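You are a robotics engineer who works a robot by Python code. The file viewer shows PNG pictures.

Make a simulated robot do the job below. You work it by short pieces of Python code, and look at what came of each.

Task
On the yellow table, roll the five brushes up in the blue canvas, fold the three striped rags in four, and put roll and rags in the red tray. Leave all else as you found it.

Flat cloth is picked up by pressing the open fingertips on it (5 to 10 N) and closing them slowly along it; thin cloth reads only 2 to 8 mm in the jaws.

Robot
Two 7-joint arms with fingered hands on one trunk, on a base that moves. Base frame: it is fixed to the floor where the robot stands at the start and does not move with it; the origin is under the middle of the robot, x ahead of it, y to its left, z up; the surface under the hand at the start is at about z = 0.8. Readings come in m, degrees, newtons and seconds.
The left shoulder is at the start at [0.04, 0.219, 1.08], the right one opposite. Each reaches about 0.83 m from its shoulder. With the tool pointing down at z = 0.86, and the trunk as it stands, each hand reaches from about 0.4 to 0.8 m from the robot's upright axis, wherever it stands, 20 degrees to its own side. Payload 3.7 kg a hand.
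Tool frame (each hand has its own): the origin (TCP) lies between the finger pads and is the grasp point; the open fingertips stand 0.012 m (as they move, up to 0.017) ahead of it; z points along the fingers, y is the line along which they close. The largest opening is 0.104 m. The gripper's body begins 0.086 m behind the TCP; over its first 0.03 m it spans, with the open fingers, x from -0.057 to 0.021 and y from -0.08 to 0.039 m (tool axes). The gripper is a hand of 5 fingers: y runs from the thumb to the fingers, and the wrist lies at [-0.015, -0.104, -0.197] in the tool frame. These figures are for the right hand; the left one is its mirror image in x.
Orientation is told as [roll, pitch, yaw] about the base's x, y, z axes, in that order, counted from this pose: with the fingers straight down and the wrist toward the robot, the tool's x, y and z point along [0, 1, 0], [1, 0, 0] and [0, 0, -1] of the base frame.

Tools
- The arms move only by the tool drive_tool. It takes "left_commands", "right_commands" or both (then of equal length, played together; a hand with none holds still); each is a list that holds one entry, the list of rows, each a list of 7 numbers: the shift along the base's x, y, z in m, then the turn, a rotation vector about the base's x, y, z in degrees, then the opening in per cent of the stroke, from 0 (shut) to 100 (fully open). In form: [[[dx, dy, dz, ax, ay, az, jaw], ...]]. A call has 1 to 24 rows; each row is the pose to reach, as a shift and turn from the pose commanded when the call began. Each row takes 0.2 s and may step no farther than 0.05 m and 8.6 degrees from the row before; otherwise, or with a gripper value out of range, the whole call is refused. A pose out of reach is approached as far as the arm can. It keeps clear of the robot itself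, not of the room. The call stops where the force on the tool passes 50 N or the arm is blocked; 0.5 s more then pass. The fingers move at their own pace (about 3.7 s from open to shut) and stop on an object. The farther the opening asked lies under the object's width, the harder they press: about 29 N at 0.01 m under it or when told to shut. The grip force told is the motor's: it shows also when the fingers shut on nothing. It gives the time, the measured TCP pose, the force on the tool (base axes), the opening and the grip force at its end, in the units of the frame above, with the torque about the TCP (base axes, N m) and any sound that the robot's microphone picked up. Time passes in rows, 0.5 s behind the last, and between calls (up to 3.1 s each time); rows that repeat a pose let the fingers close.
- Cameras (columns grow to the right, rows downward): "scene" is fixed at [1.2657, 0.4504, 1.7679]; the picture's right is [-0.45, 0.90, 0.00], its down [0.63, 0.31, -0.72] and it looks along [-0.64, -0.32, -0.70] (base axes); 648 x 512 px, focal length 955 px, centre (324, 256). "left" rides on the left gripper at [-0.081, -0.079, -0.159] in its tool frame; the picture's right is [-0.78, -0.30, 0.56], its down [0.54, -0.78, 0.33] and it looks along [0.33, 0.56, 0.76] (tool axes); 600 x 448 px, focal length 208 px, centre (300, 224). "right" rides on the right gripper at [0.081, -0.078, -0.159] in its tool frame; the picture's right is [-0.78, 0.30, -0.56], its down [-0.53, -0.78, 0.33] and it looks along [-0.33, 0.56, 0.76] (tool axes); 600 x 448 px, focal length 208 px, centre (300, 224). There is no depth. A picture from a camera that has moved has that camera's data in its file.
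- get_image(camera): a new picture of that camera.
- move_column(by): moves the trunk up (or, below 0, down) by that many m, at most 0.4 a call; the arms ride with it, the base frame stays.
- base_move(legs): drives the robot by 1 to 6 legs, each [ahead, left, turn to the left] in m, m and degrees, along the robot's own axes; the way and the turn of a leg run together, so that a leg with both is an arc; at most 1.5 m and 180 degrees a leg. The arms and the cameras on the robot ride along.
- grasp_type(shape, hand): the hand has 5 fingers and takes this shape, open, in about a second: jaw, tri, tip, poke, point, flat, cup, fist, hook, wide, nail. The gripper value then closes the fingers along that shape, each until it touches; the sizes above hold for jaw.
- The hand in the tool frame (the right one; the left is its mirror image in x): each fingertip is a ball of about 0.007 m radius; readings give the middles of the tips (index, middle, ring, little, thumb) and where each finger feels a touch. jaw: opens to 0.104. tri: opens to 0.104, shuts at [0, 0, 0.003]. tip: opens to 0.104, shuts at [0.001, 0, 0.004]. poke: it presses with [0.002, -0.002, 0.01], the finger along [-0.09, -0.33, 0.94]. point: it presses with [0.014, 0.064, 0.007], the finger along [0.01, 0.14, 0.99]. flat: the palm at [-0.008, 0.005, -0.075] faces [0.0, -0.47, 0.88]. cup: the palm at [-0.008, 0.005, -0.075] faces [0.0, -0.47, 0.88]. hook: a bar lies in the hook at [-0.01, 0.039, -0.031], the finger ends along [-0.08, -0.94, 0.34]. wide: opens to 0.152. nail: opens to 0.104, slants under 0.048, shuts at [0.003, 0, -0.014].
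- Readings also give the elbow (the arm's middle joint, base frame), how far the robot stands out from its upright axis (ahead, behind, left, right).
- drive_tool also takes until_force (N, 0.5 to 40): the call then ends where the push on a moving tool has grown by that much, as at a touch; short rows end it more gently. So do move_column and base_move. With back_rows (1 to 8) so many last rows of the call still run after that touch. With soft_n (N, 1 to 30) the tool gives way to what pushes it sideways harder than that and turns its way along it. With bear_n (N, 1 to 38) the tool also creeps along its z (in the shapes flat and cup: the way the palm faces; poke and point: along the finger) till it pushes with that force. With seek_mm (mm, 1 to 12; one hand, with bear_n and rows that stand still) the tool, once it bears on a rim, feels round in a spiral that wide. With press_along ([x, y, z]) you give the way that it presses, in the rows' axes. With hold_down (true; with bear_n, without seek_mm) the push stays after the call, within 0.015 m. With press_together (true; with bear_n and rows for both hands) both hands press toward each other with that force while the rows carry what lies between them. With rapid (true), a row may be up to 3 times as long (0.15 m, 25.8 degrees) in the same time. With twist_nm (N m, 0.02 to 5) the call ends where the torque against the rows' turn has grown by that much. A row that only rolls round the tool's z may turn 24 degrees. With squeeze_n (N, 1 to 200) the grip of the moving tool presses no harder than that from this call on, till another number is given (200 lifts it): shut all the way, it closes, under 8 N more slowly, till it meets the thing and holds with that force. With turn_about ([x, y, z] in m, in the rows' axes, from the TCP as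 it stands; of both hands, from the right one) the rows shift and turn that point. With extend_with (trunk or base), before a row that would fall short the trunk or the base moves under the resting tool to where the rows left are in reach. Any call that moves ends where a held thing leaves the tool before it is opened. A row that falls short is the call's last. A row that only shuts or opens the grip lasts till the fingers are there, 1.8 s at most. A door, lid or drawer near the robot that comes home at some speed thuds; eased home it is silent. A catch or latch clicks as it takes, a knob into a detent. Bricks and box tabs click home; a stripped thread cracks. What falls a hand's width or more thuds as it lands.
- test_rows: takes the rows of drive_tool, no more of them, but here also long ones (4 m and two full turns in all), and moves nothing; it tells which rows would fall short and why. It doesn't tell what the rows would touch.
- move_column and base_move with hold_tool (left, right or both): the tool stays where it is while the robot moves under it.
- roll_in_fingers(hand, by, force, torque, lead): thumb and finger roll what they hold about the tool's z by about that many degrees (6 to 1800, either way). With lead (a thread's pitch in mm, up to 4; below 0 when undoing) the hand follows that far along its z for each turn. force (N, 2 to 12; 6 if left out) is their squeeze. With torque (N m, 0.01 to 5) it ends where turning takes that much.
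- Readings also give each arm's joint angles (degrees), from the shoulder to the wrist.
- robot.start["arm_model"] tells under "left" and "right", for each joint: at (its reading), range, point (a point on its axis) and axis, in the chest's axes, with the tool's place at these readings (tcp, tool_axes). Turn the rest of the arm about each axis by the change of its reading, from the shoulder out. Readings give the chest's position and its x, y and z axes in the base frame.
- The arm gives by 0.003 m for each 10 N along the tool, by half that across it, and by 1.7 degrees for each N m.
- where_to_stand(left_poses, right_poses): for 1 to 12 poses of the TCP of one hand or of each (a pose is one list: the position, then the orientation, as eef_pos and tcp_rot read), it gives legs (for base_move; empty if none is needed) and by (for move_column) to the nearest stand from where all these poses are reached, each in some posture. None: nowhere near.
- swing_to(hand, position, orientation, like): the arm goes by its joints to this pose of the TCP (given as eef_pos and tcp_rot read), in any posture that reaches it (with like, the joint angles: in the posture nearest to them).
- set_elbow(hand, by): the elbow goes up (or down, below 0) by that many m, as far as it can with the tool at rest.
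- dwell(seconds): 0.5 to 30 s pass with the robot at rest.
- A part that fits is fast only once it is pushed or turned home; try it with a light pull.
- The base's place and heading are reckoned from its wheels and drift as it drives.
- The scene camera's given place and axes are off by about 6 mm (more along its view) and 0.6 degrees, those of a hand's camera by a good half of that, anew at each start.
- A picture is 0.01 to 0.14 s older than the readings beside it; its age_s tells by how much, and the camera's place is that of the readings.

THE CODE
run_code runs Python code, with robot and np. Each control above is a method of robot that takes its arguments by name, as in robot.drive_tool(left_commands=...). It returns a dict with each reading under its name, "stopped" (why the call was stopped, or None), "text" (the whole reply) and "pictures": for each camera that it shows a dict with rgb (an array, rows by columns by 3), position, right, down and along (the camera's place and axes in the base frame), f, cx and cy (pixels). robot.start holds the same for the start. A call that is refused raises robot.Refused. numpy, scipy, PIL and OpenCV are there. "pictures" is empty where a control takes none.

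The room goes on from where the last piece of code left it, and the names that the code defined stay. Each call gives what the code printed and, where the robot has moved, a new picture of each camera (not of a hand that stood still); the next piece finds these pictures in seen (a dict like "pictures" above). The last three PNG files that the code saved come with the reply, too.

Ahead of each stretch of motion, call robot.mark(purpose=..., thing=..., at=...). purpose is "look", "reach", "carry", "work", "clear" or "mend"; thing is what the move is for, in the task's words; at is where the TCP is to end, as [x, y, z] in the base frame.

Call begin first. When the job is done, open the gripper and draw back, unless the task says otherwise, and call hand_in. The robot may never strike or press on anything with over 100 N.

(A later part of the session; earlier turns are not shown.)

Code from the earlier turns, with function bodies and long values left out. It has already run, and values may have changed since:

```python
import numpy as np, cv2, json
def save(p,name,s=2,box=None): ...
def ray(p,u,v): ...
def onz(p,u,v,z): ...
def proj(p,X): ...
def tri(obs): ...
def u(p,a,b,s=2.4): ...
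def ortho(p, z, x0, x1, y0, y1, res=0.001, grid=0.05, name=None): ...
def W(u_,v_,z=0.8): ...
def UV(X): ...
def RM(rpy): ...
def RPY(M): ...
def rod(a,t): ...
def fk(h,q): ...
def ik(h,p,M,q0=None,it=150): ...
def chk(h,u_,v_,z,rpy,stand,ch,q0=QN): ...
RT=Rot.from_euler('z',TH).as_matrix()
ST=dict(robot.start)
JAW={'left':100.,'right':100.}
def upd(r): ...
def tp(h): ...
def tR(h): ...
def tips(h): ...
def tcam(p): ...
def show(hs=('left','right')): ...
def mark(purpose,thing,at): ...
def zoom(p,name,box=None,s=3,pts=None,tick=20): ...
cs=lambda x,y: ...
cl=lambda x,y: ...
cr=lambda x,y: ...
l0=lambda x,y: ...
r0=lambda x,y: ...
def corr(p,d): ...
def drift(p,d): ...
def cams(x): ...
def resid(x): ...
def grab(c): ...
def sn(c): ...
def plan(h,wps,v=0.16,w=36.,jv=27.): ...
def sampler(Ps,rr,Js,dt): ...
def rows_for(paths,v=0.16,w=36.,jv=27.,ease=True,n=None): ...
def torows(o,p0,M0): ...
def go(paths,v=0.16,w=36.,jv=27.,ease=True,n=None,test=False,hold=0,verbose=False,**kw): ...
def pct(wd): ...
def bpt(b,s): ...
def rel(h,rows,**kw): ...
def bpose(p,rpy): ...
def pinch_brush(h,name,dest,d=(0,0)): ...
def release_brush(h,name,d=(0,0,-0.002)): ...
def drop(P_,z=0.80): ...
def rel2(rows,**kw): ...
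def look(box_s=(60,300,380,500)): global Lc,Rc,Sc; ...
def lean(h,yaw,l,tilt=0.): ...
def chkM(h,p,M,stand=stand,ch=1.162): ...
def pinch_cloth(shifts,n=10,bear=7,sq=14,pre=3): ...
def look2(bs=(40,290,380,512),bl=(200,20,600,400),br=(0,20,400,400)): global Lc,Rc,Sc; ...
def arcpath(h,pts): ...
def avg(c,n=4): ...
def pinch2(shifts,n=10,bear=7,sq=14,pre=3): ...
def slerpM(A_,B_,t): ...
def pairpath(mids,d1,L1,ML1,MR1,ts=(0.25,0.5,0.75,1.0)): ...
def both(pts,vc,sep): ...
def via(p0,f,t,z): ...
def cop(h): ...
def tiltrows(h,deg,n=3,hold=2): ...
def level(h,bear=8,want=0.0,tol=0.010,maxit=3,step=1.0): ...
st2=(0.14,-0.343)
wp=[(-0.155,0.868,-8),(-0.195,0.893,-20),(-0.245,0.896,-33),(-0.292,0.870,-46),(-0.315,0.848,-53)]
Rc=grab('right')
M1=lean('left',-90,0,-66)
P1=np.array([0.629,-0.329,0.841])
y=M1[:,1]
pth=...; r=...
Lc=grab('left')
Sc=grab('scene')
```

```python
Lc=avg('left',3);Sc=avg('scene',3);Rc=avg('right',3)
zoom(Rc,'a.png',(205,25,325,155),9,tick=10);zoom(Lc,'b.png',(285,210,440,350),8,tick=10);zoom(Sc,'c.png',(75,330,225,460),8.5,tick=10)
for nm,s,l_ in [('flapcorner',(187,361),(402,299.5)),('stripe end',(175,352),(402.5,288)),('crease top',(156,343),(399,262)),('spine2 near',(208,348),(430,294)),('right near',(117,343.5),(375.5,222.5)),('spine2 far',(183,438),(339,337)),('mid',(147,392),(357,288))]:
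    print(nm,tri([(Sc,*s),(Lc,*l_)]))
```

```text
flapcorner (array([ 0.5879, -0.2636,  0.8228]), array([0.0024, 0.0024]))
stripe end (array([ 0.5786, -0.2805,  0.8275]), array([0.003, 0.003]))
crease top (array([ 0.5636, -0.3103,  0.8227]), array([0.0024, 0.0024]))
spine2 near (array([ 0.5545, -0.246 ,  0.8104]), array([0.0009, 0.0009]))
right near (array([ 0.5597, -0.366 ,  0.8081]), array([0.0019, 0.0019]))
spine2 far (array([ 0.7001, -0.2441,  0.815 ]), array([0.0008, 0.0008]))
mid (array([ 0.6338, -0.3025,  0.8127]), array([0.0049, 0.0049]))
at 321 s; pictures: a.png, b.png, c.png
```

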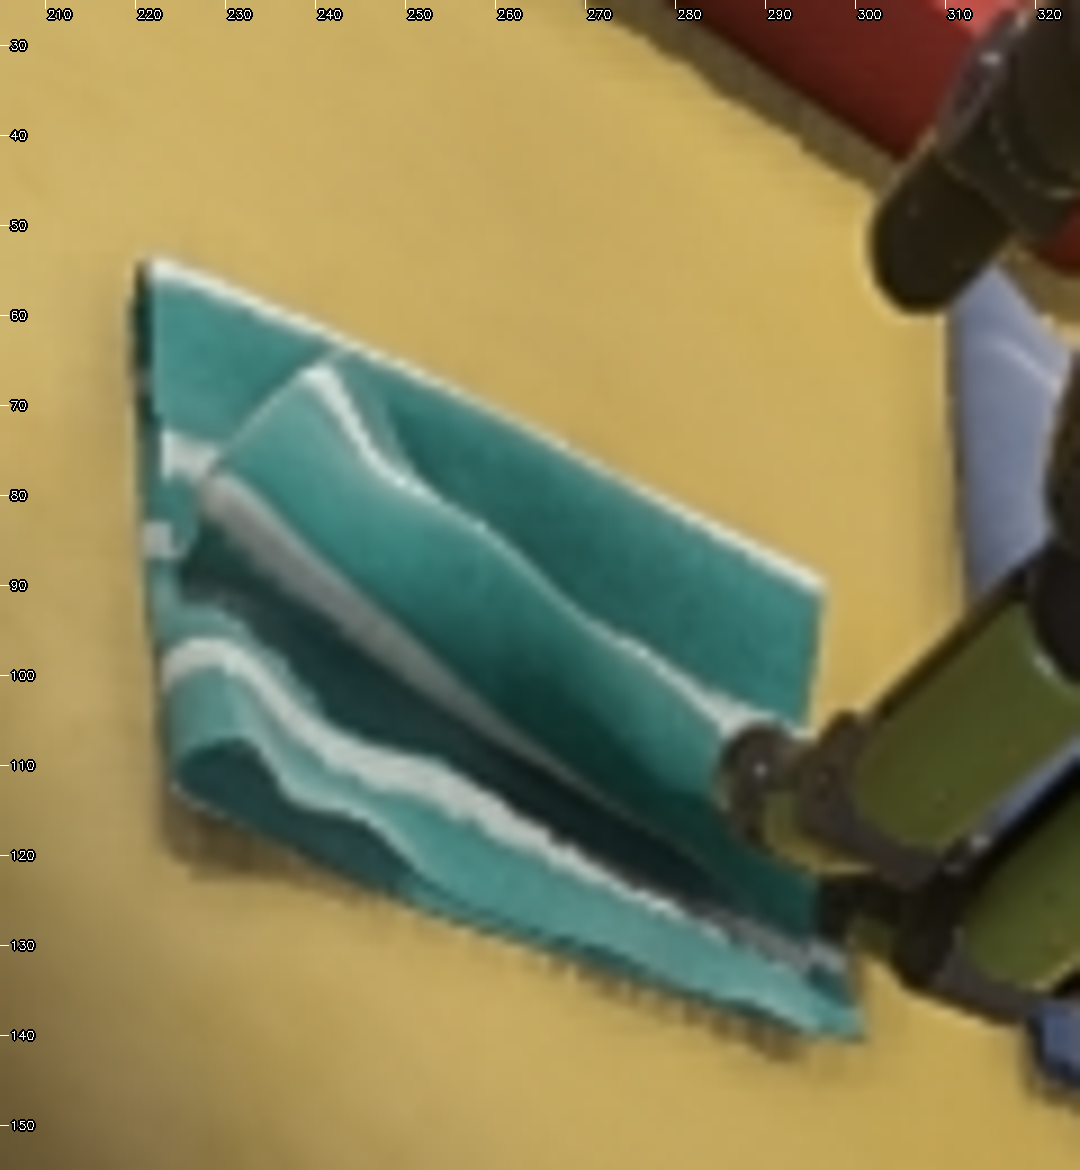

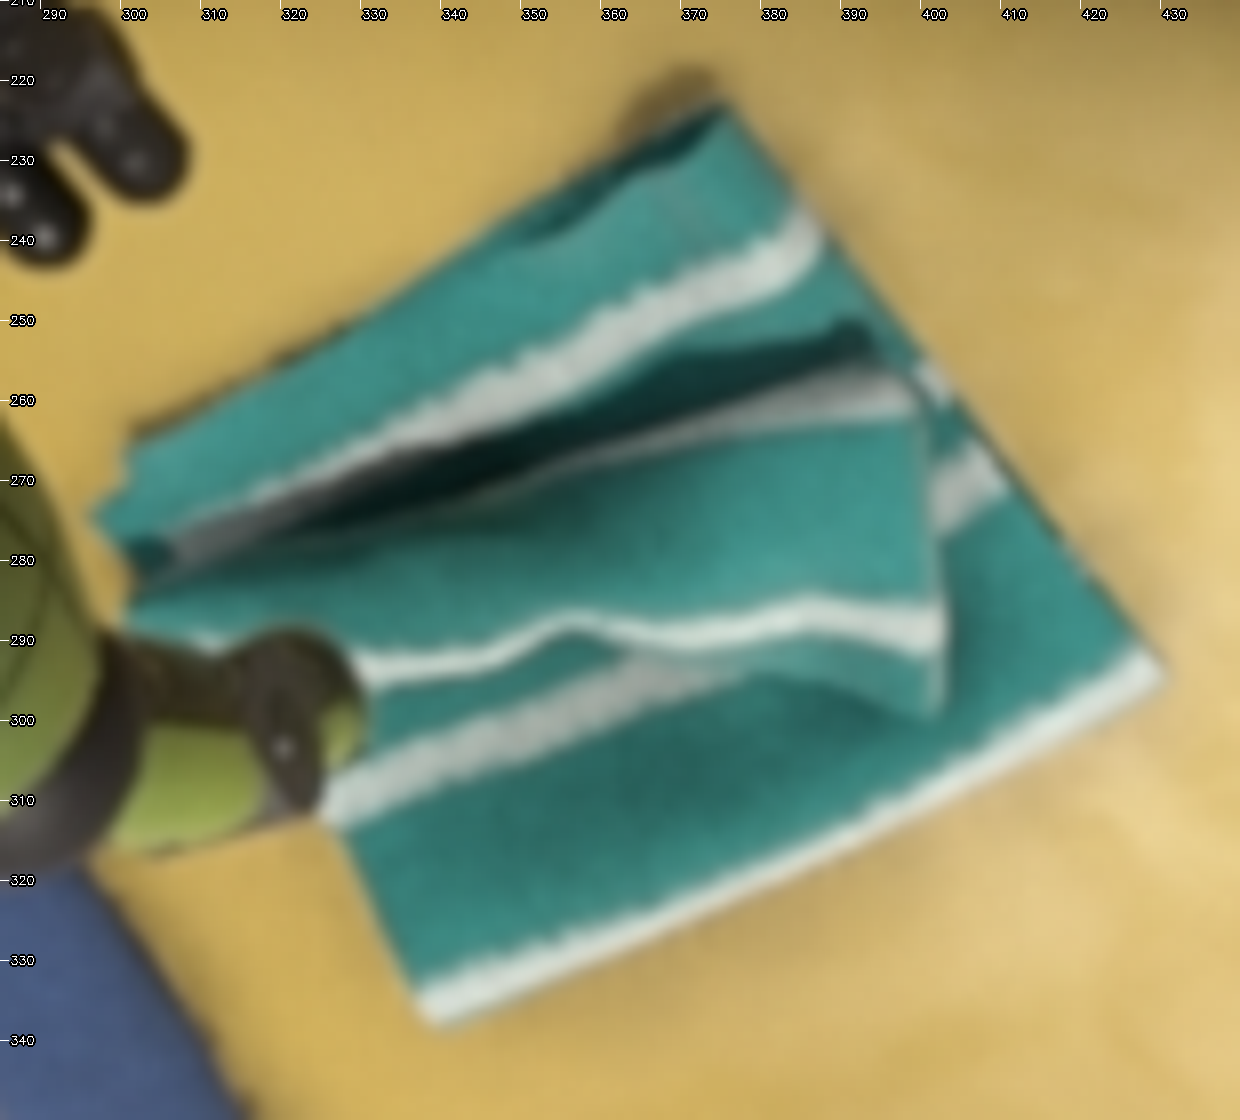

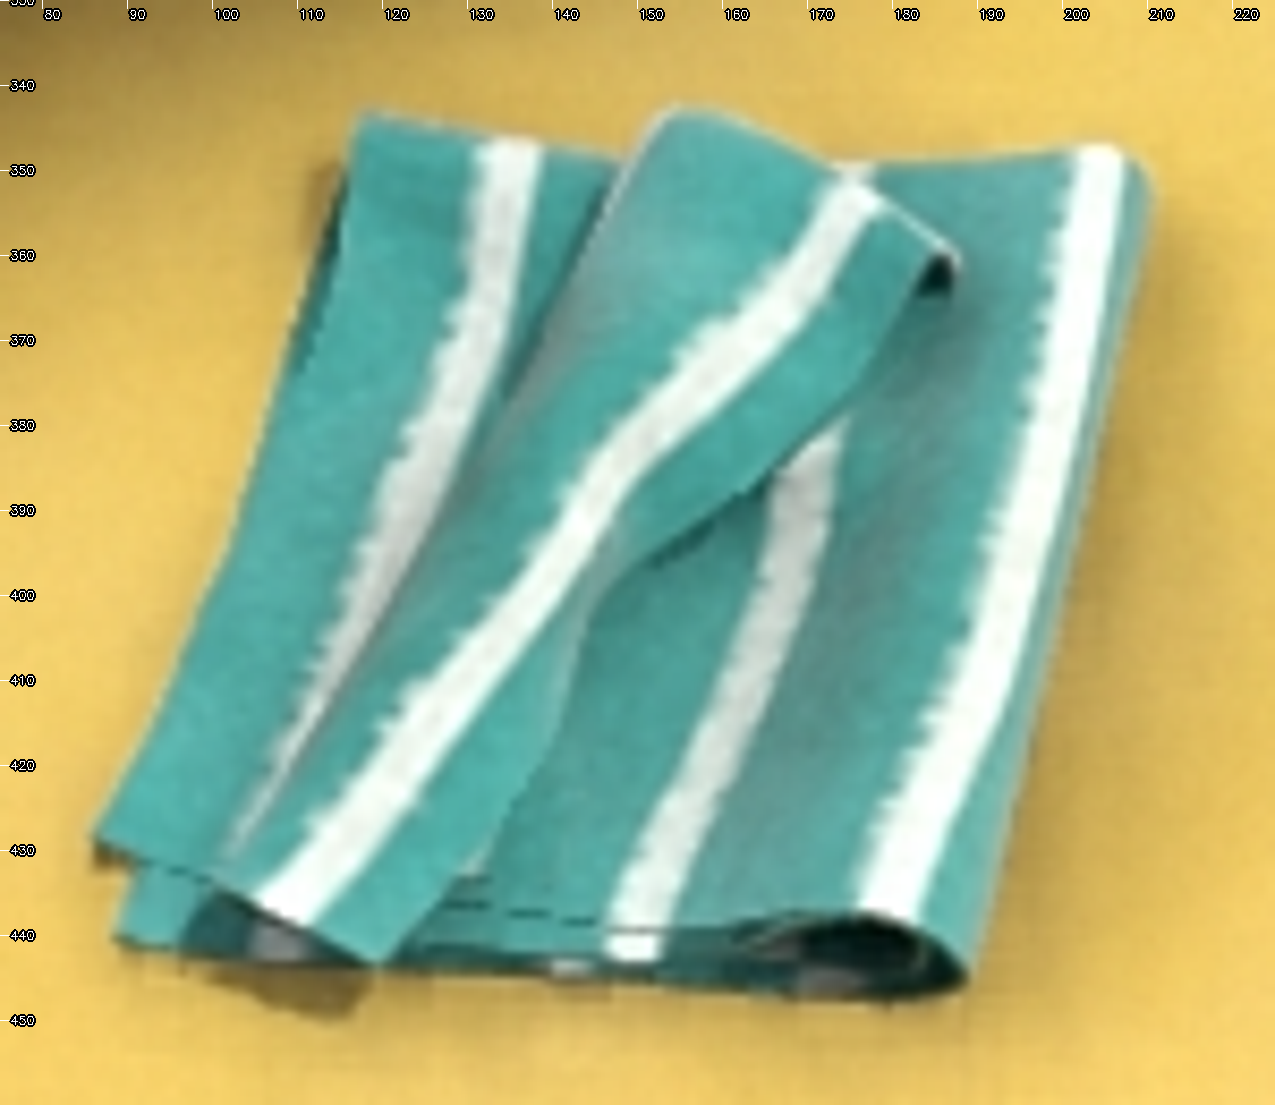

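```python
print(onz(Sc,210,352,0.808),onz(Sc,200.5,400,0.808),onz(Sc,189,445,0.805))
gL=np.array([0.636,-0.2465]);ML=lean('left',-90,0,4)
pth={'left':[((0.632,-0.31,0.905),lean('left',-90,0,-16),pct(0.044)),((gL[0],gL[1]-0.004,0.868),lean('left',-90,0,1),pct(0.034)),((*gL,0.845),ML,pct(0.034))]}
r=go(pth,test=True)
if 'every row' in r['text']:
    mark('mend','teal striped rag',(*gL,0.812))
    go(pth);show('left')
Lc=avg('left',2);Sc=grab('scene')
zoom(Lc,'a.png',(240,170,420,340),7,pts=drop(tips('left'),0.806),tick=10);zoom(Sc,'c.png',(70,310,280,470),5.6,pts=drop(tips('left'),0.806))
```

```text
[ 0.55968947 -0.24303937  0.808     ] [ 0.63753532 -0.23821785  0.808     ] [ 0.70283624 -0.23792304  0.805     ]
8 rows: every row is in reach
left fingertips at the last pose, as now bent (base frame): [[0.688, -0.058, 0.843], [0.704, -0.052, 0.843], [0.72, -0.046, 0.847], [0.735, -0.043, 0.859], [0.67, 0.011, 0.839]]
left uvz [ 0.6359 -0.2455  0.8448] rpy [ -0.1  -4.  -90. ] F [-0.   0.2  0.6] w 0.0356 g 0.1 q [ 60  35 -65  81  98 -67 -56] el [0.41 0.05 1.03]
  t 323.1 stopped None
at 323 s; pictures: scene, left, a.png, c.png
```

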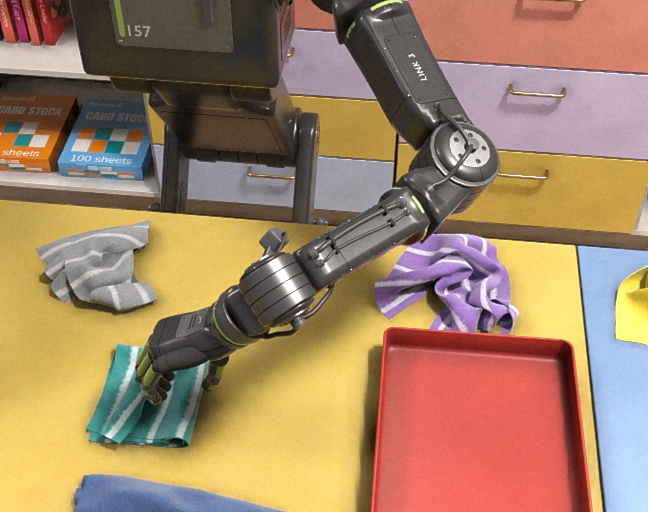

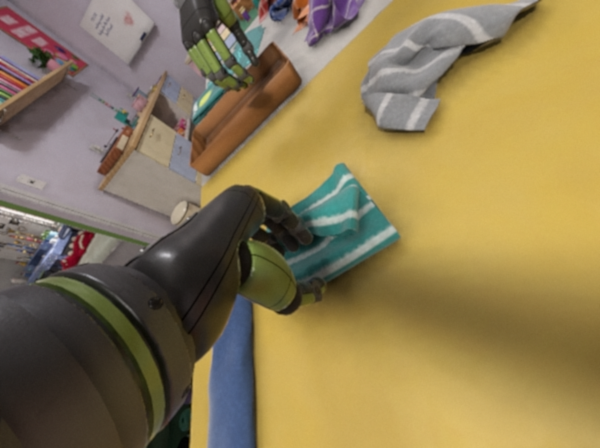

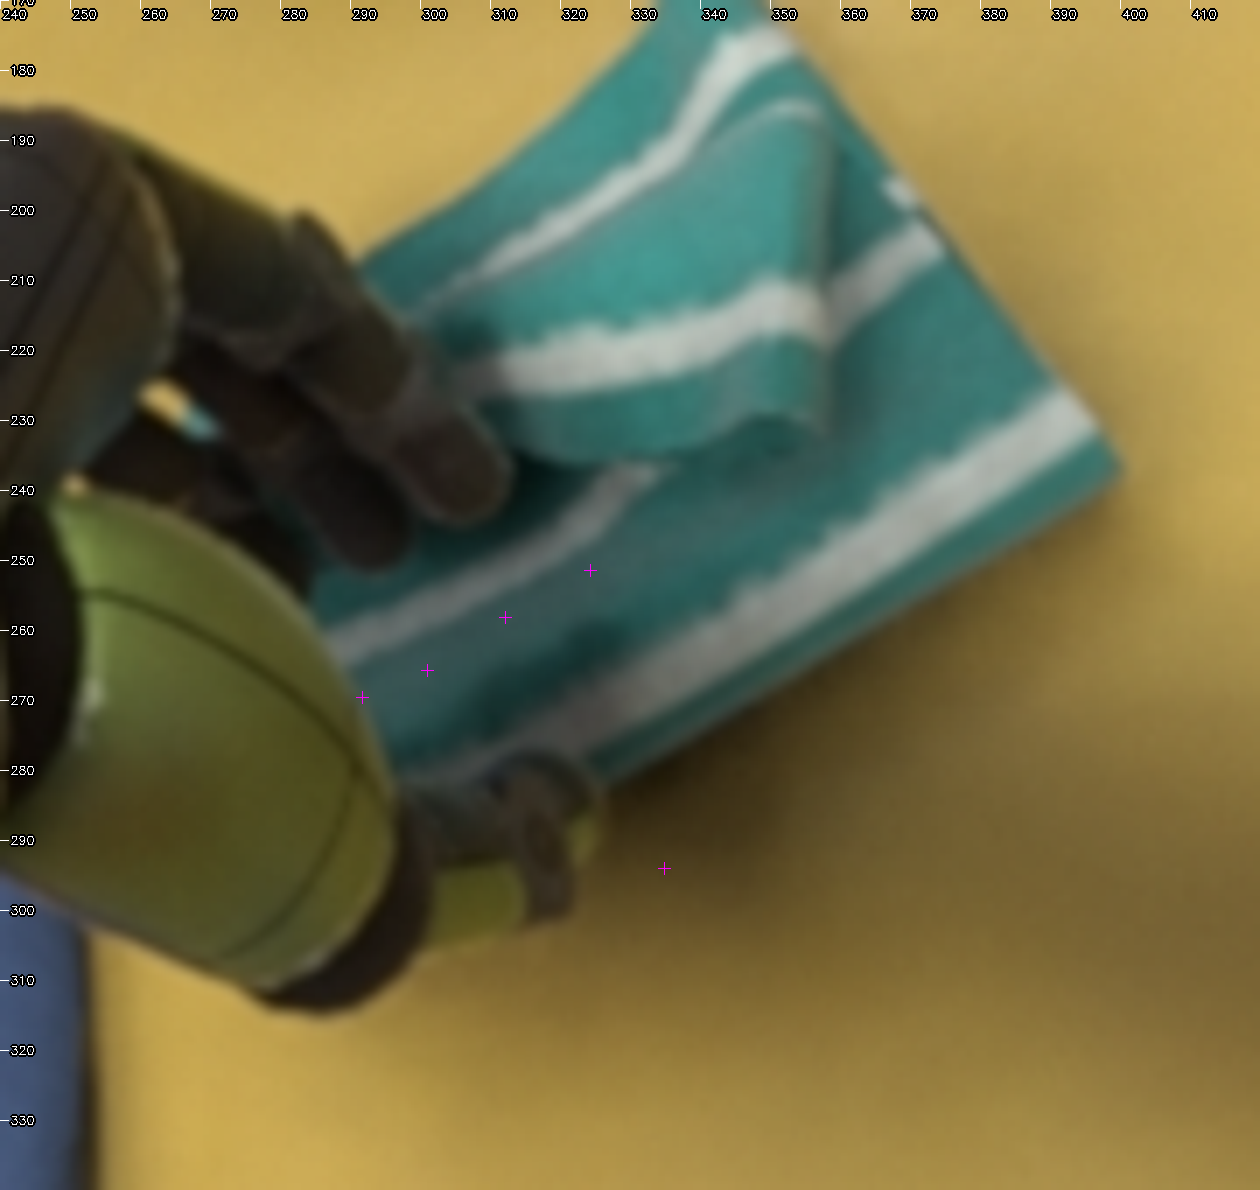

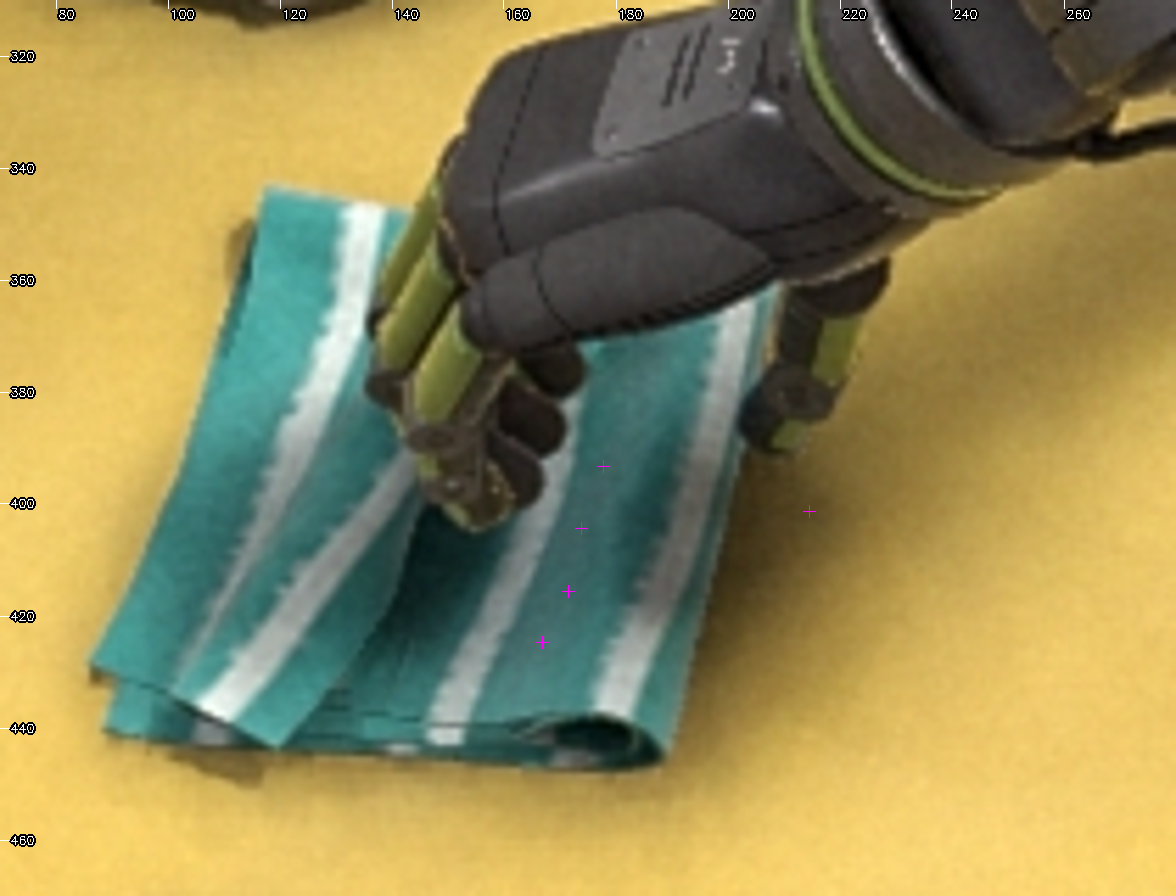

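```python
gL=np.array([0.634,-0.2485])
go({'left':[((*gL,0.8135),ML,None)]},v=0.06);show('left')
r=pinch2({'left':(0,-0.010)},n=10,bear=6,sq=14,pre=2);print(cop('left'))
Sc=grab('scene');zoom(Sc,'a.png',(70,310,280,470),5.6)
if ST['left_width']>0.002:
    p0=tp('left')
    go({'left':[((p0[0],p0[1],0.83),None,None),((p0[0],p0[1]-0.015,0.89),lean('left',-90,0,0),None),((p0[0],p0[1]-0.025,0.955),lean('left',-90,0,0),None)]},v=0.09);show('left')
Lc=grab('left');Sc=grab('scene');Rc=grab('right')
zoom(Rc,'b.png',(180,0,380,180),6);zoom(Sc,'c.png',(60,270,270,450),5.6)
```

```text
left uvz [ 0.6336 -0.2493  0.8132] rpy [ -0.2  -3.8 -90. ] F [-0.2  0.2  0.4] w 0.0356 g 0.0 q [ 57  34 -65  79  96 -65 -58] el [0.41 0.04 1.02]
  t 324.3 stopped None
left uvz [ 0.6349 -0.2591  0.8101] rpy [  0.2  -4.1 -89.9] F [0.3 1.9 6.6] w 0.0127 g 14.1 q [ 56  32 -65  78  96 -64 -58] el [0.41 0.04 1.01]
  t 327.9 stopped None
left [[-0.005, 0.0111, 0.0026], [0.0113, 0.0131, 0.0028], [-0.0004, -0.0054, -0.0008]]
(array([-0.0049,  0.0101]), array([ 0.37, -1.42, -6.72]), array([-0.053, -0.029, -0.002]))
left uvz [ 0.634  -0.2856  0.9521] rpy [ -0.3  -0.1 -89.9] F [-0.1  0.1  0. ] w 0.0119 g 13.8 q [ 72  30 -64  86  97 -76 -40] el [0.45 0.03 1.08]
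  t 330.4 stopped None
at 332 s; pictures: scene, left, a.png, b.png, c.png
```

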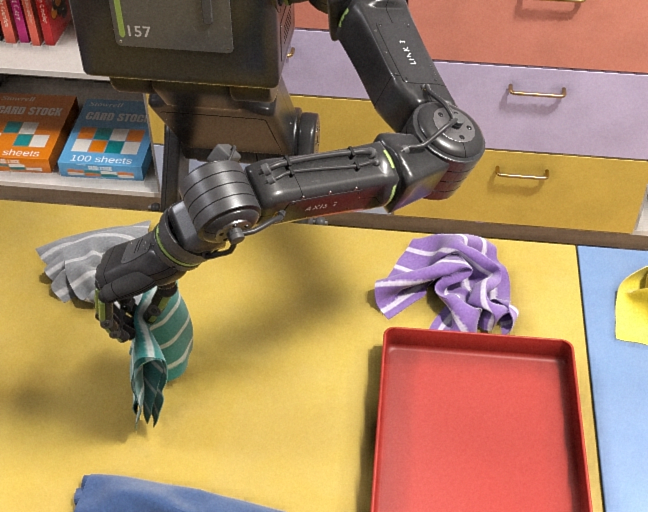

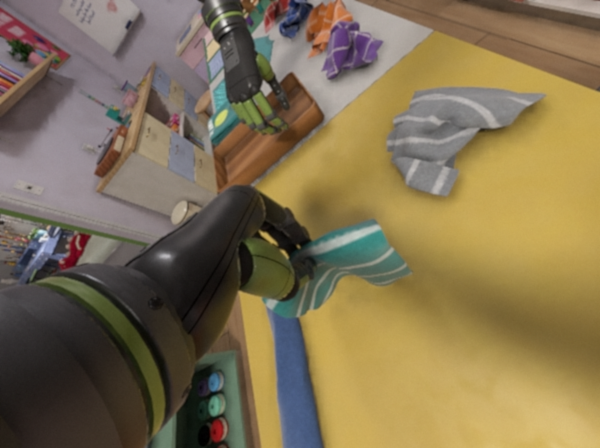

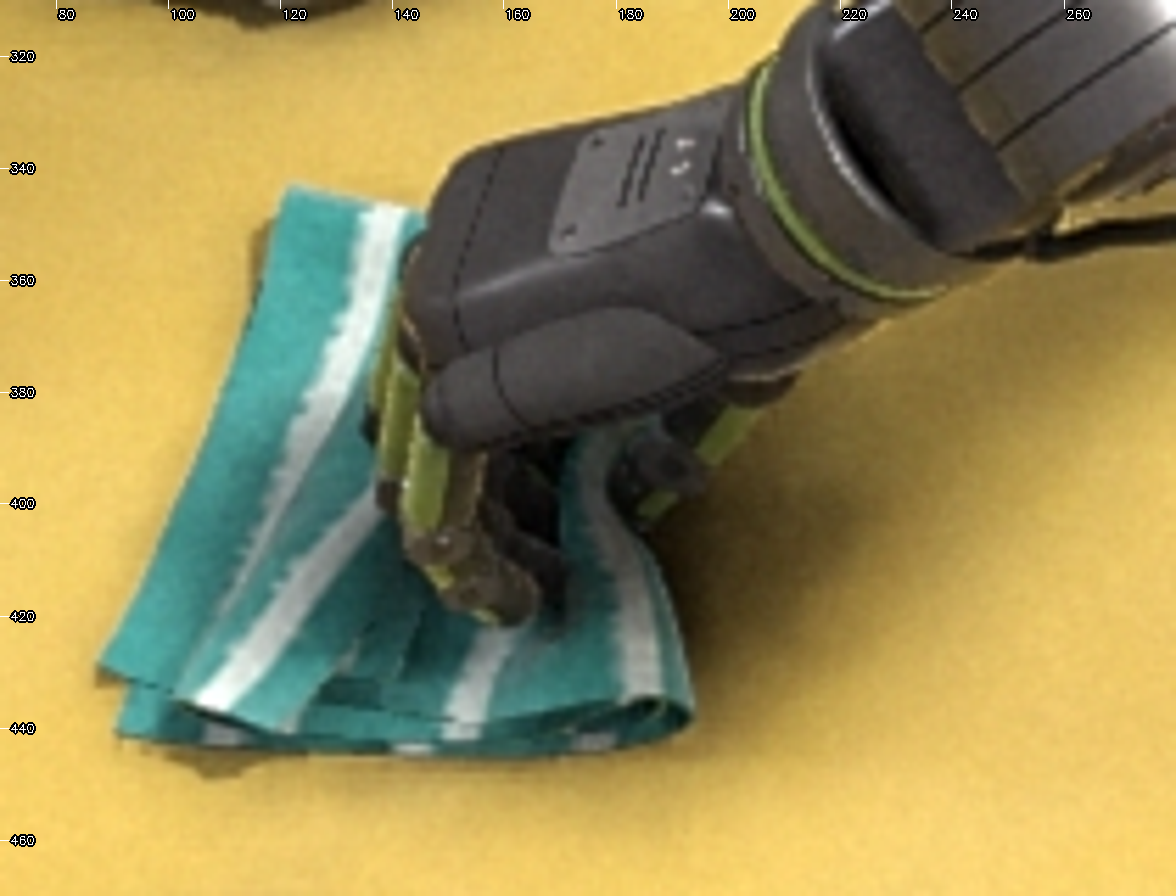

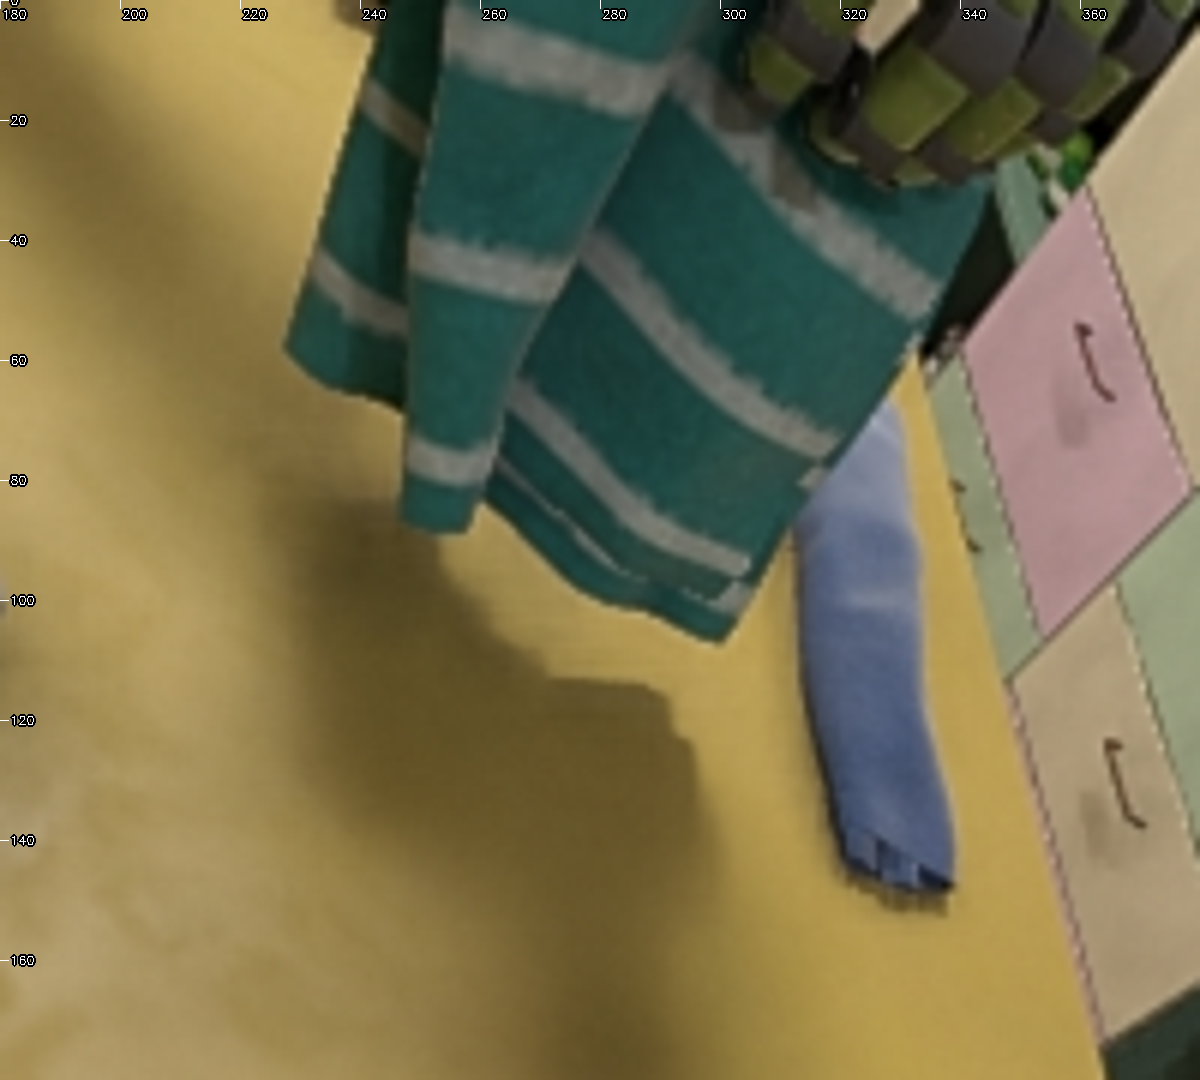

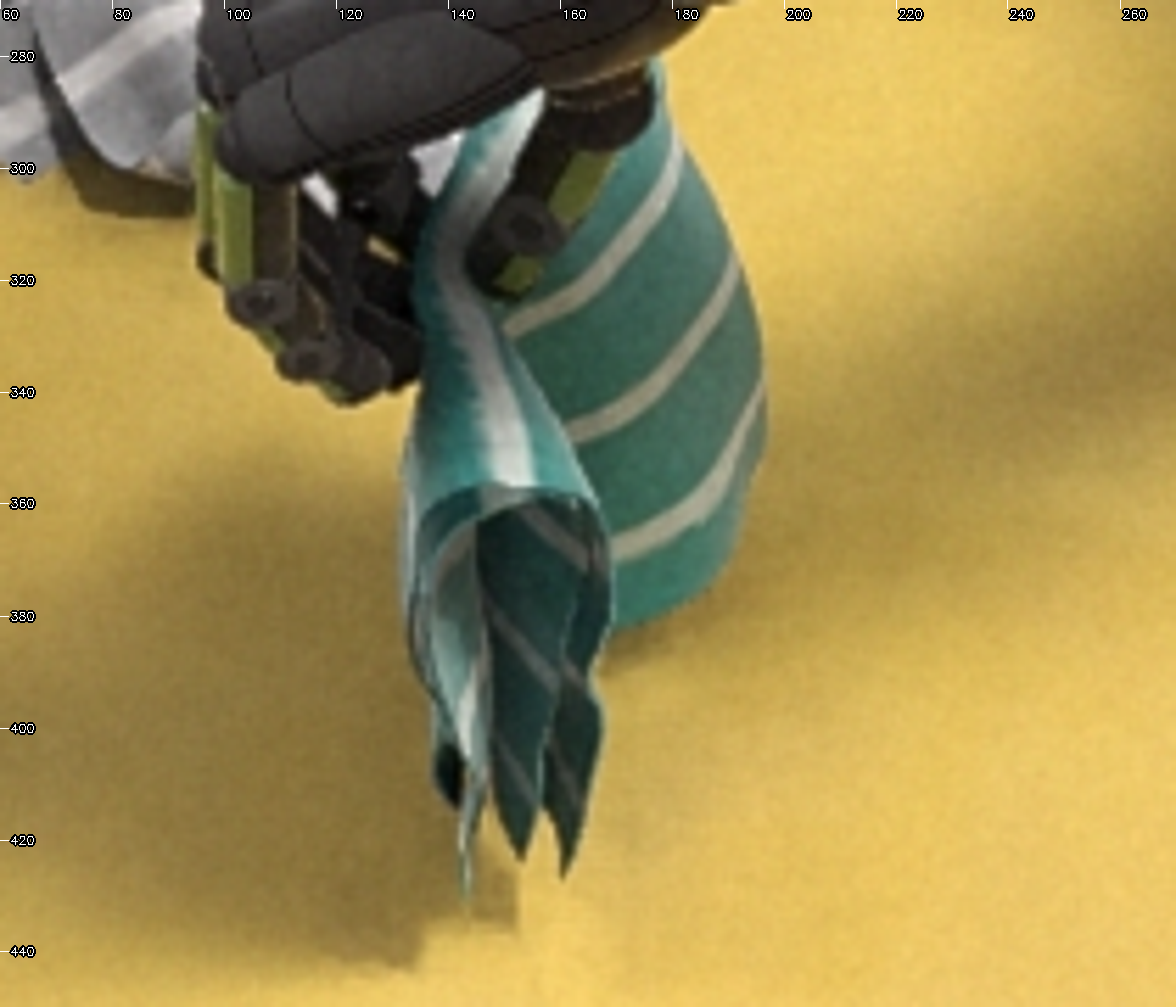

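```python
wp=[(-0.262,0.930,3),(-0.215,0.890,10),(-0.165,0.850,19),(-0.125,0.826,25)]
pth={'left':[((0.634,v_,z_),lean('left',-90,0,t_),None) for v_,z_,t_ in wp]}
r=go(pth,test=True)
if 'every row' in r['text']:
    mark('carry','teal striped rag',(0.634,-0.125,0.826))
    go(pth,v=0.09,w=25);show('left')
Lc=grab('left');Sc=grab('scene');Rc=grab('right')
zoom(Lc,'a.png',(220,120,440,340),5.6);zoom(Rc,'b.png',(160,0,320,140),7);zoom(Sc,'c.png',(150,310,360,480),5.6)
```

```text
8 rows: every row is in reach
left fingertips at the last pose, as now bent (base frame): [[0.638, 0.08, 0.828], [0.654, 0.084, 0.828], [0.669, 0.094, 0.83], [0.682, 0.102, 0.841], [0.638, 0.096, 0.824]]
left uvz [ 0.6341 -0.1245  0.8262] rpy [  0.2 -24.7 -89.9] F [ 0.1 -0.   0.2] w 0.0119 g 14.0 q [ 46  44 -48  64 122 -77 -90] el [0.36 0.09 1.  ]
  t 336.0 stopped None
at 336 s; pictures: scene, left, a.png, b.png, c.png
```

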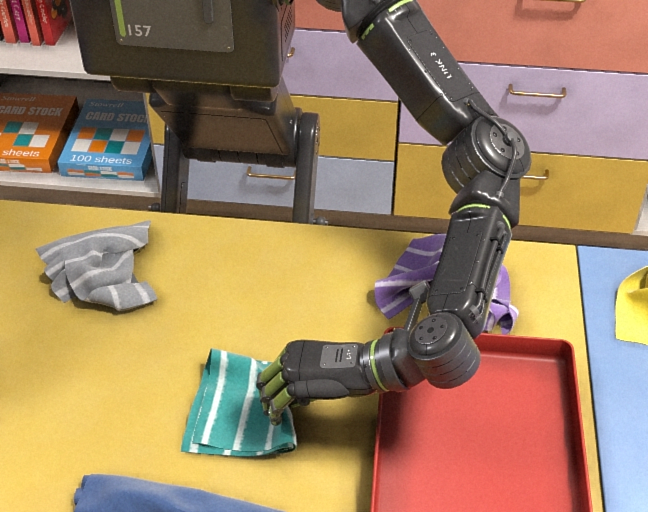

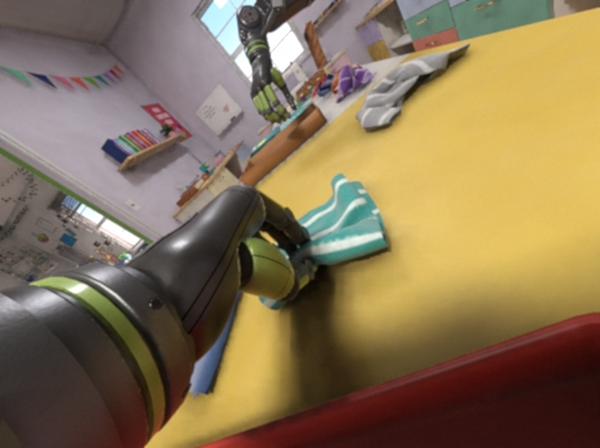

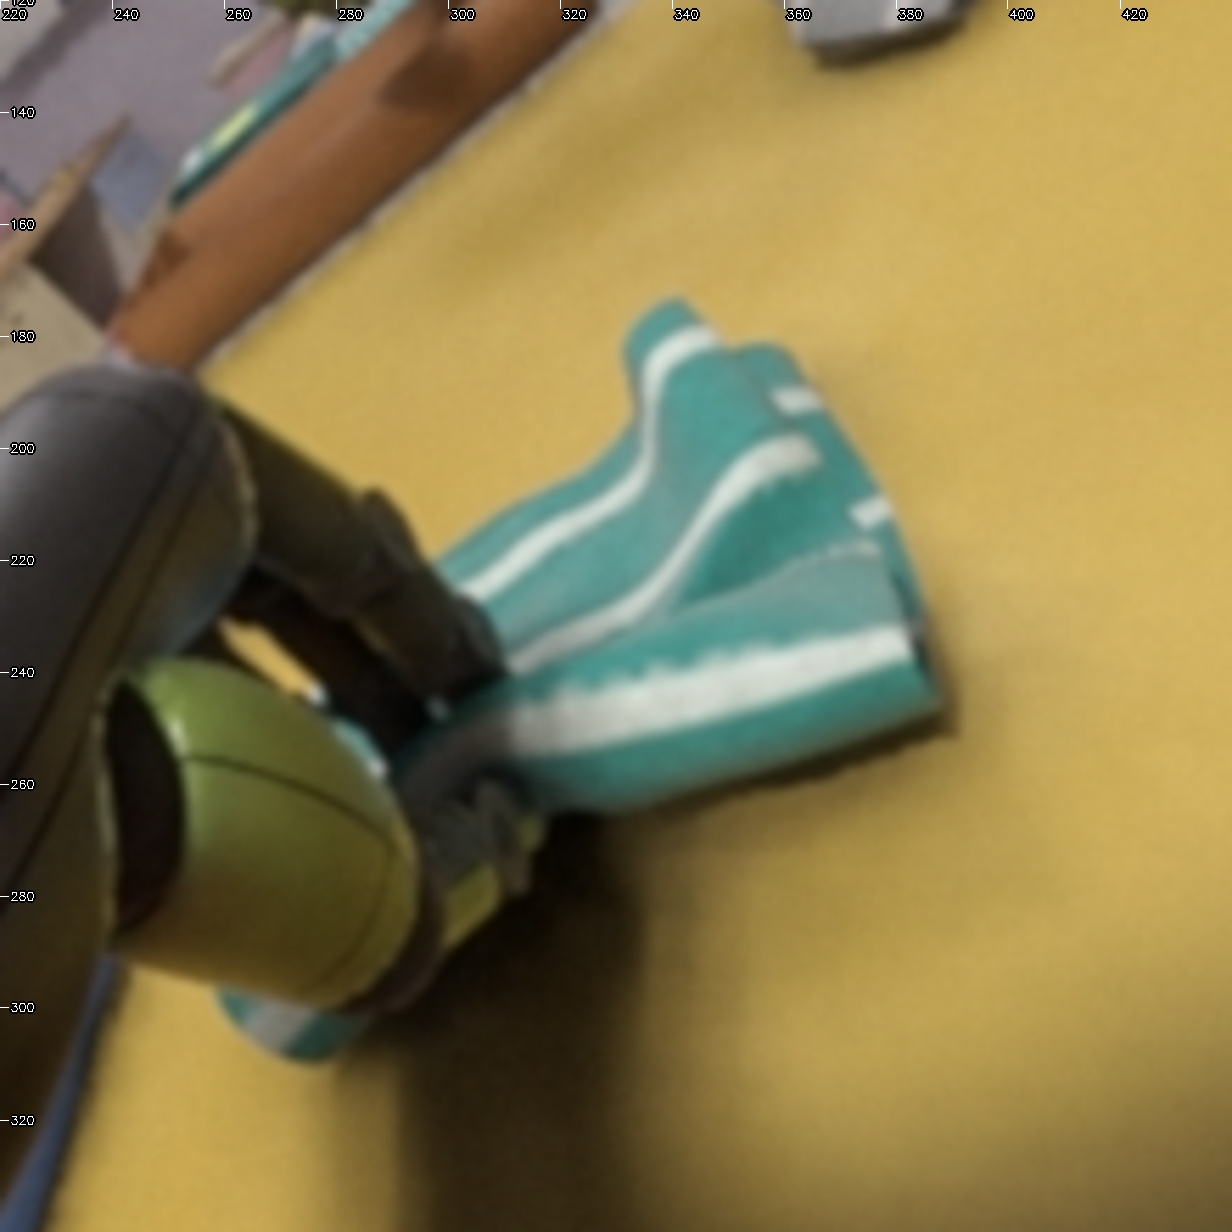

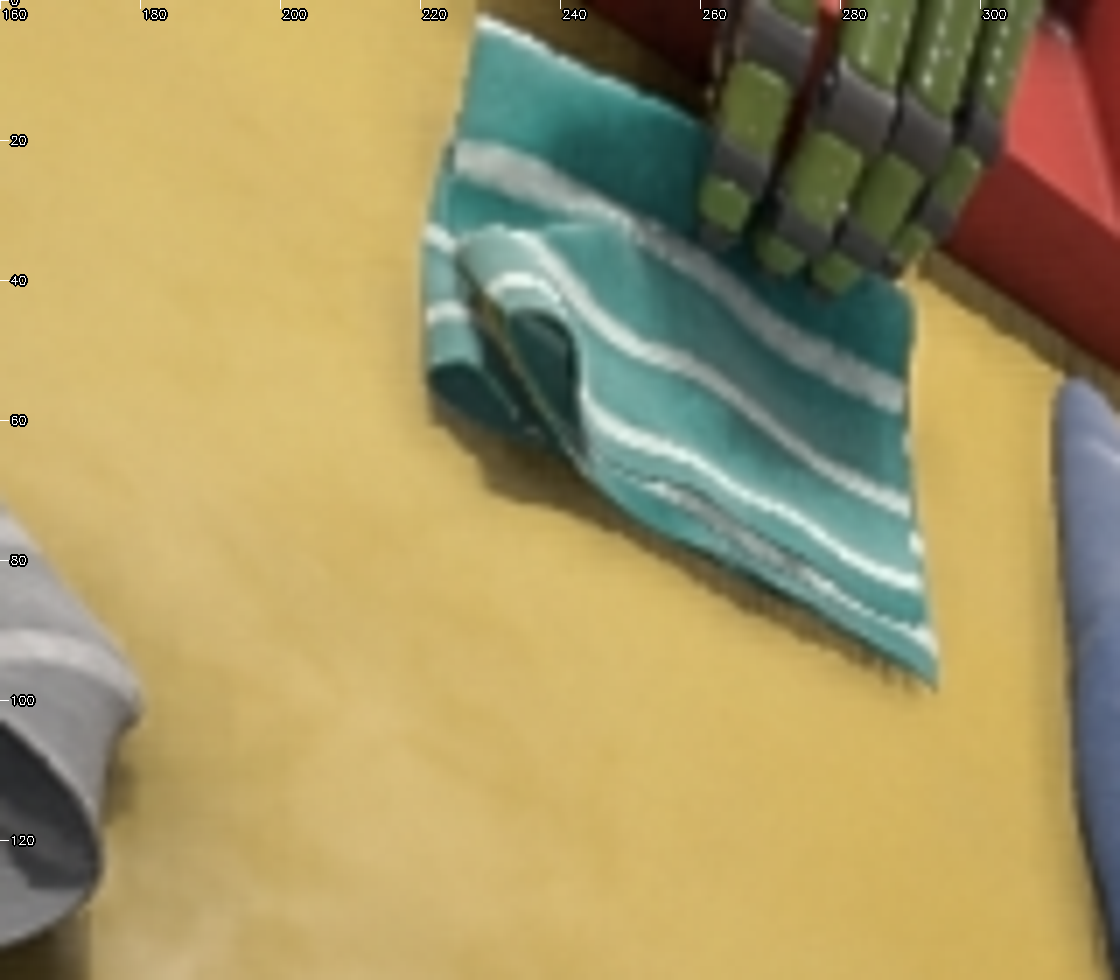

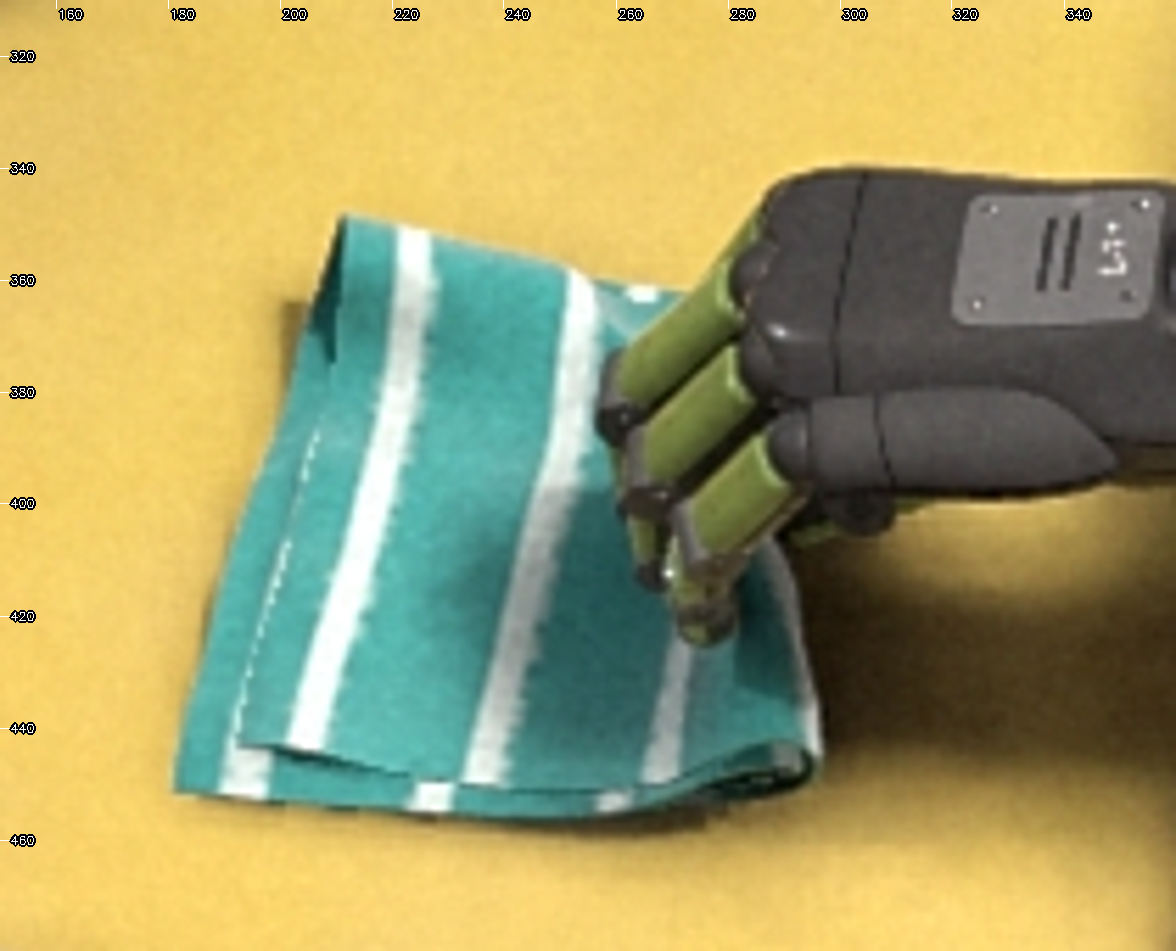

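```python
p0=tp('left');M0=tR('left')
mark('clear','teal striped rag',(0.62,-0.13,0.90))
pth={'left':[(p0+[0,0.006,0.0],M0,pct(0.025)),(p0+[0,0.014,0.004],M0,pct(0.048)),(p0+[0,0.016,0.04],lean('left',-88,0,16),pct(0.05)),((0.61,-0.13,0.905),lean('left',-75,0,3),pct(0.04))]}
r=go(pth,test=True)
if 'every row' in r['text']: go(pth,v=0.10,jv=28);show()
Lc=avg('left',3);Sc=avg('scene',3);Rc=avg('right',3)
zoom(Sc,'a.png',(25,205,175,325),8.5,tick=10);zoom(Rc,'b.png',(0,0,200,220),6,tick=10);zoom(Sc,'c.png',(150,310,360,480),5)
```

```text
14 rows: every row is in reach
left fingertips at the last pose, as now bent (base frame): [[0.62, 0.066, 0.902], [0.635, 0.075, 0.902], [0.647, 0.087, 0.905], [0.66, 0.095, 0.917], [0.617, 0.082, 0.904]]
left uvz [ 0.6106 -0.1297  0.9045] rpy [ -0.1  -3.  -74.9] F [0.3 0.5 0.1] w 0.0386 g 0.0 q [ 58  56 -57  97 100 -67 -44] el [0.34 0.14 1.07]
right uvz [ 0.599  -0.6166  0.8958] rpy [ 0.4  0.7 60.3] F [-0.2  0.2 -0.1] w 0.0348 g 0.2 q [ 51  66 -52 101  96 -63 -35] el [ 0.3  -0.84  1.08]
  t 339.3 stopped None
at 339 s; pictures: scene, left, a.png, b.png, c.png
```

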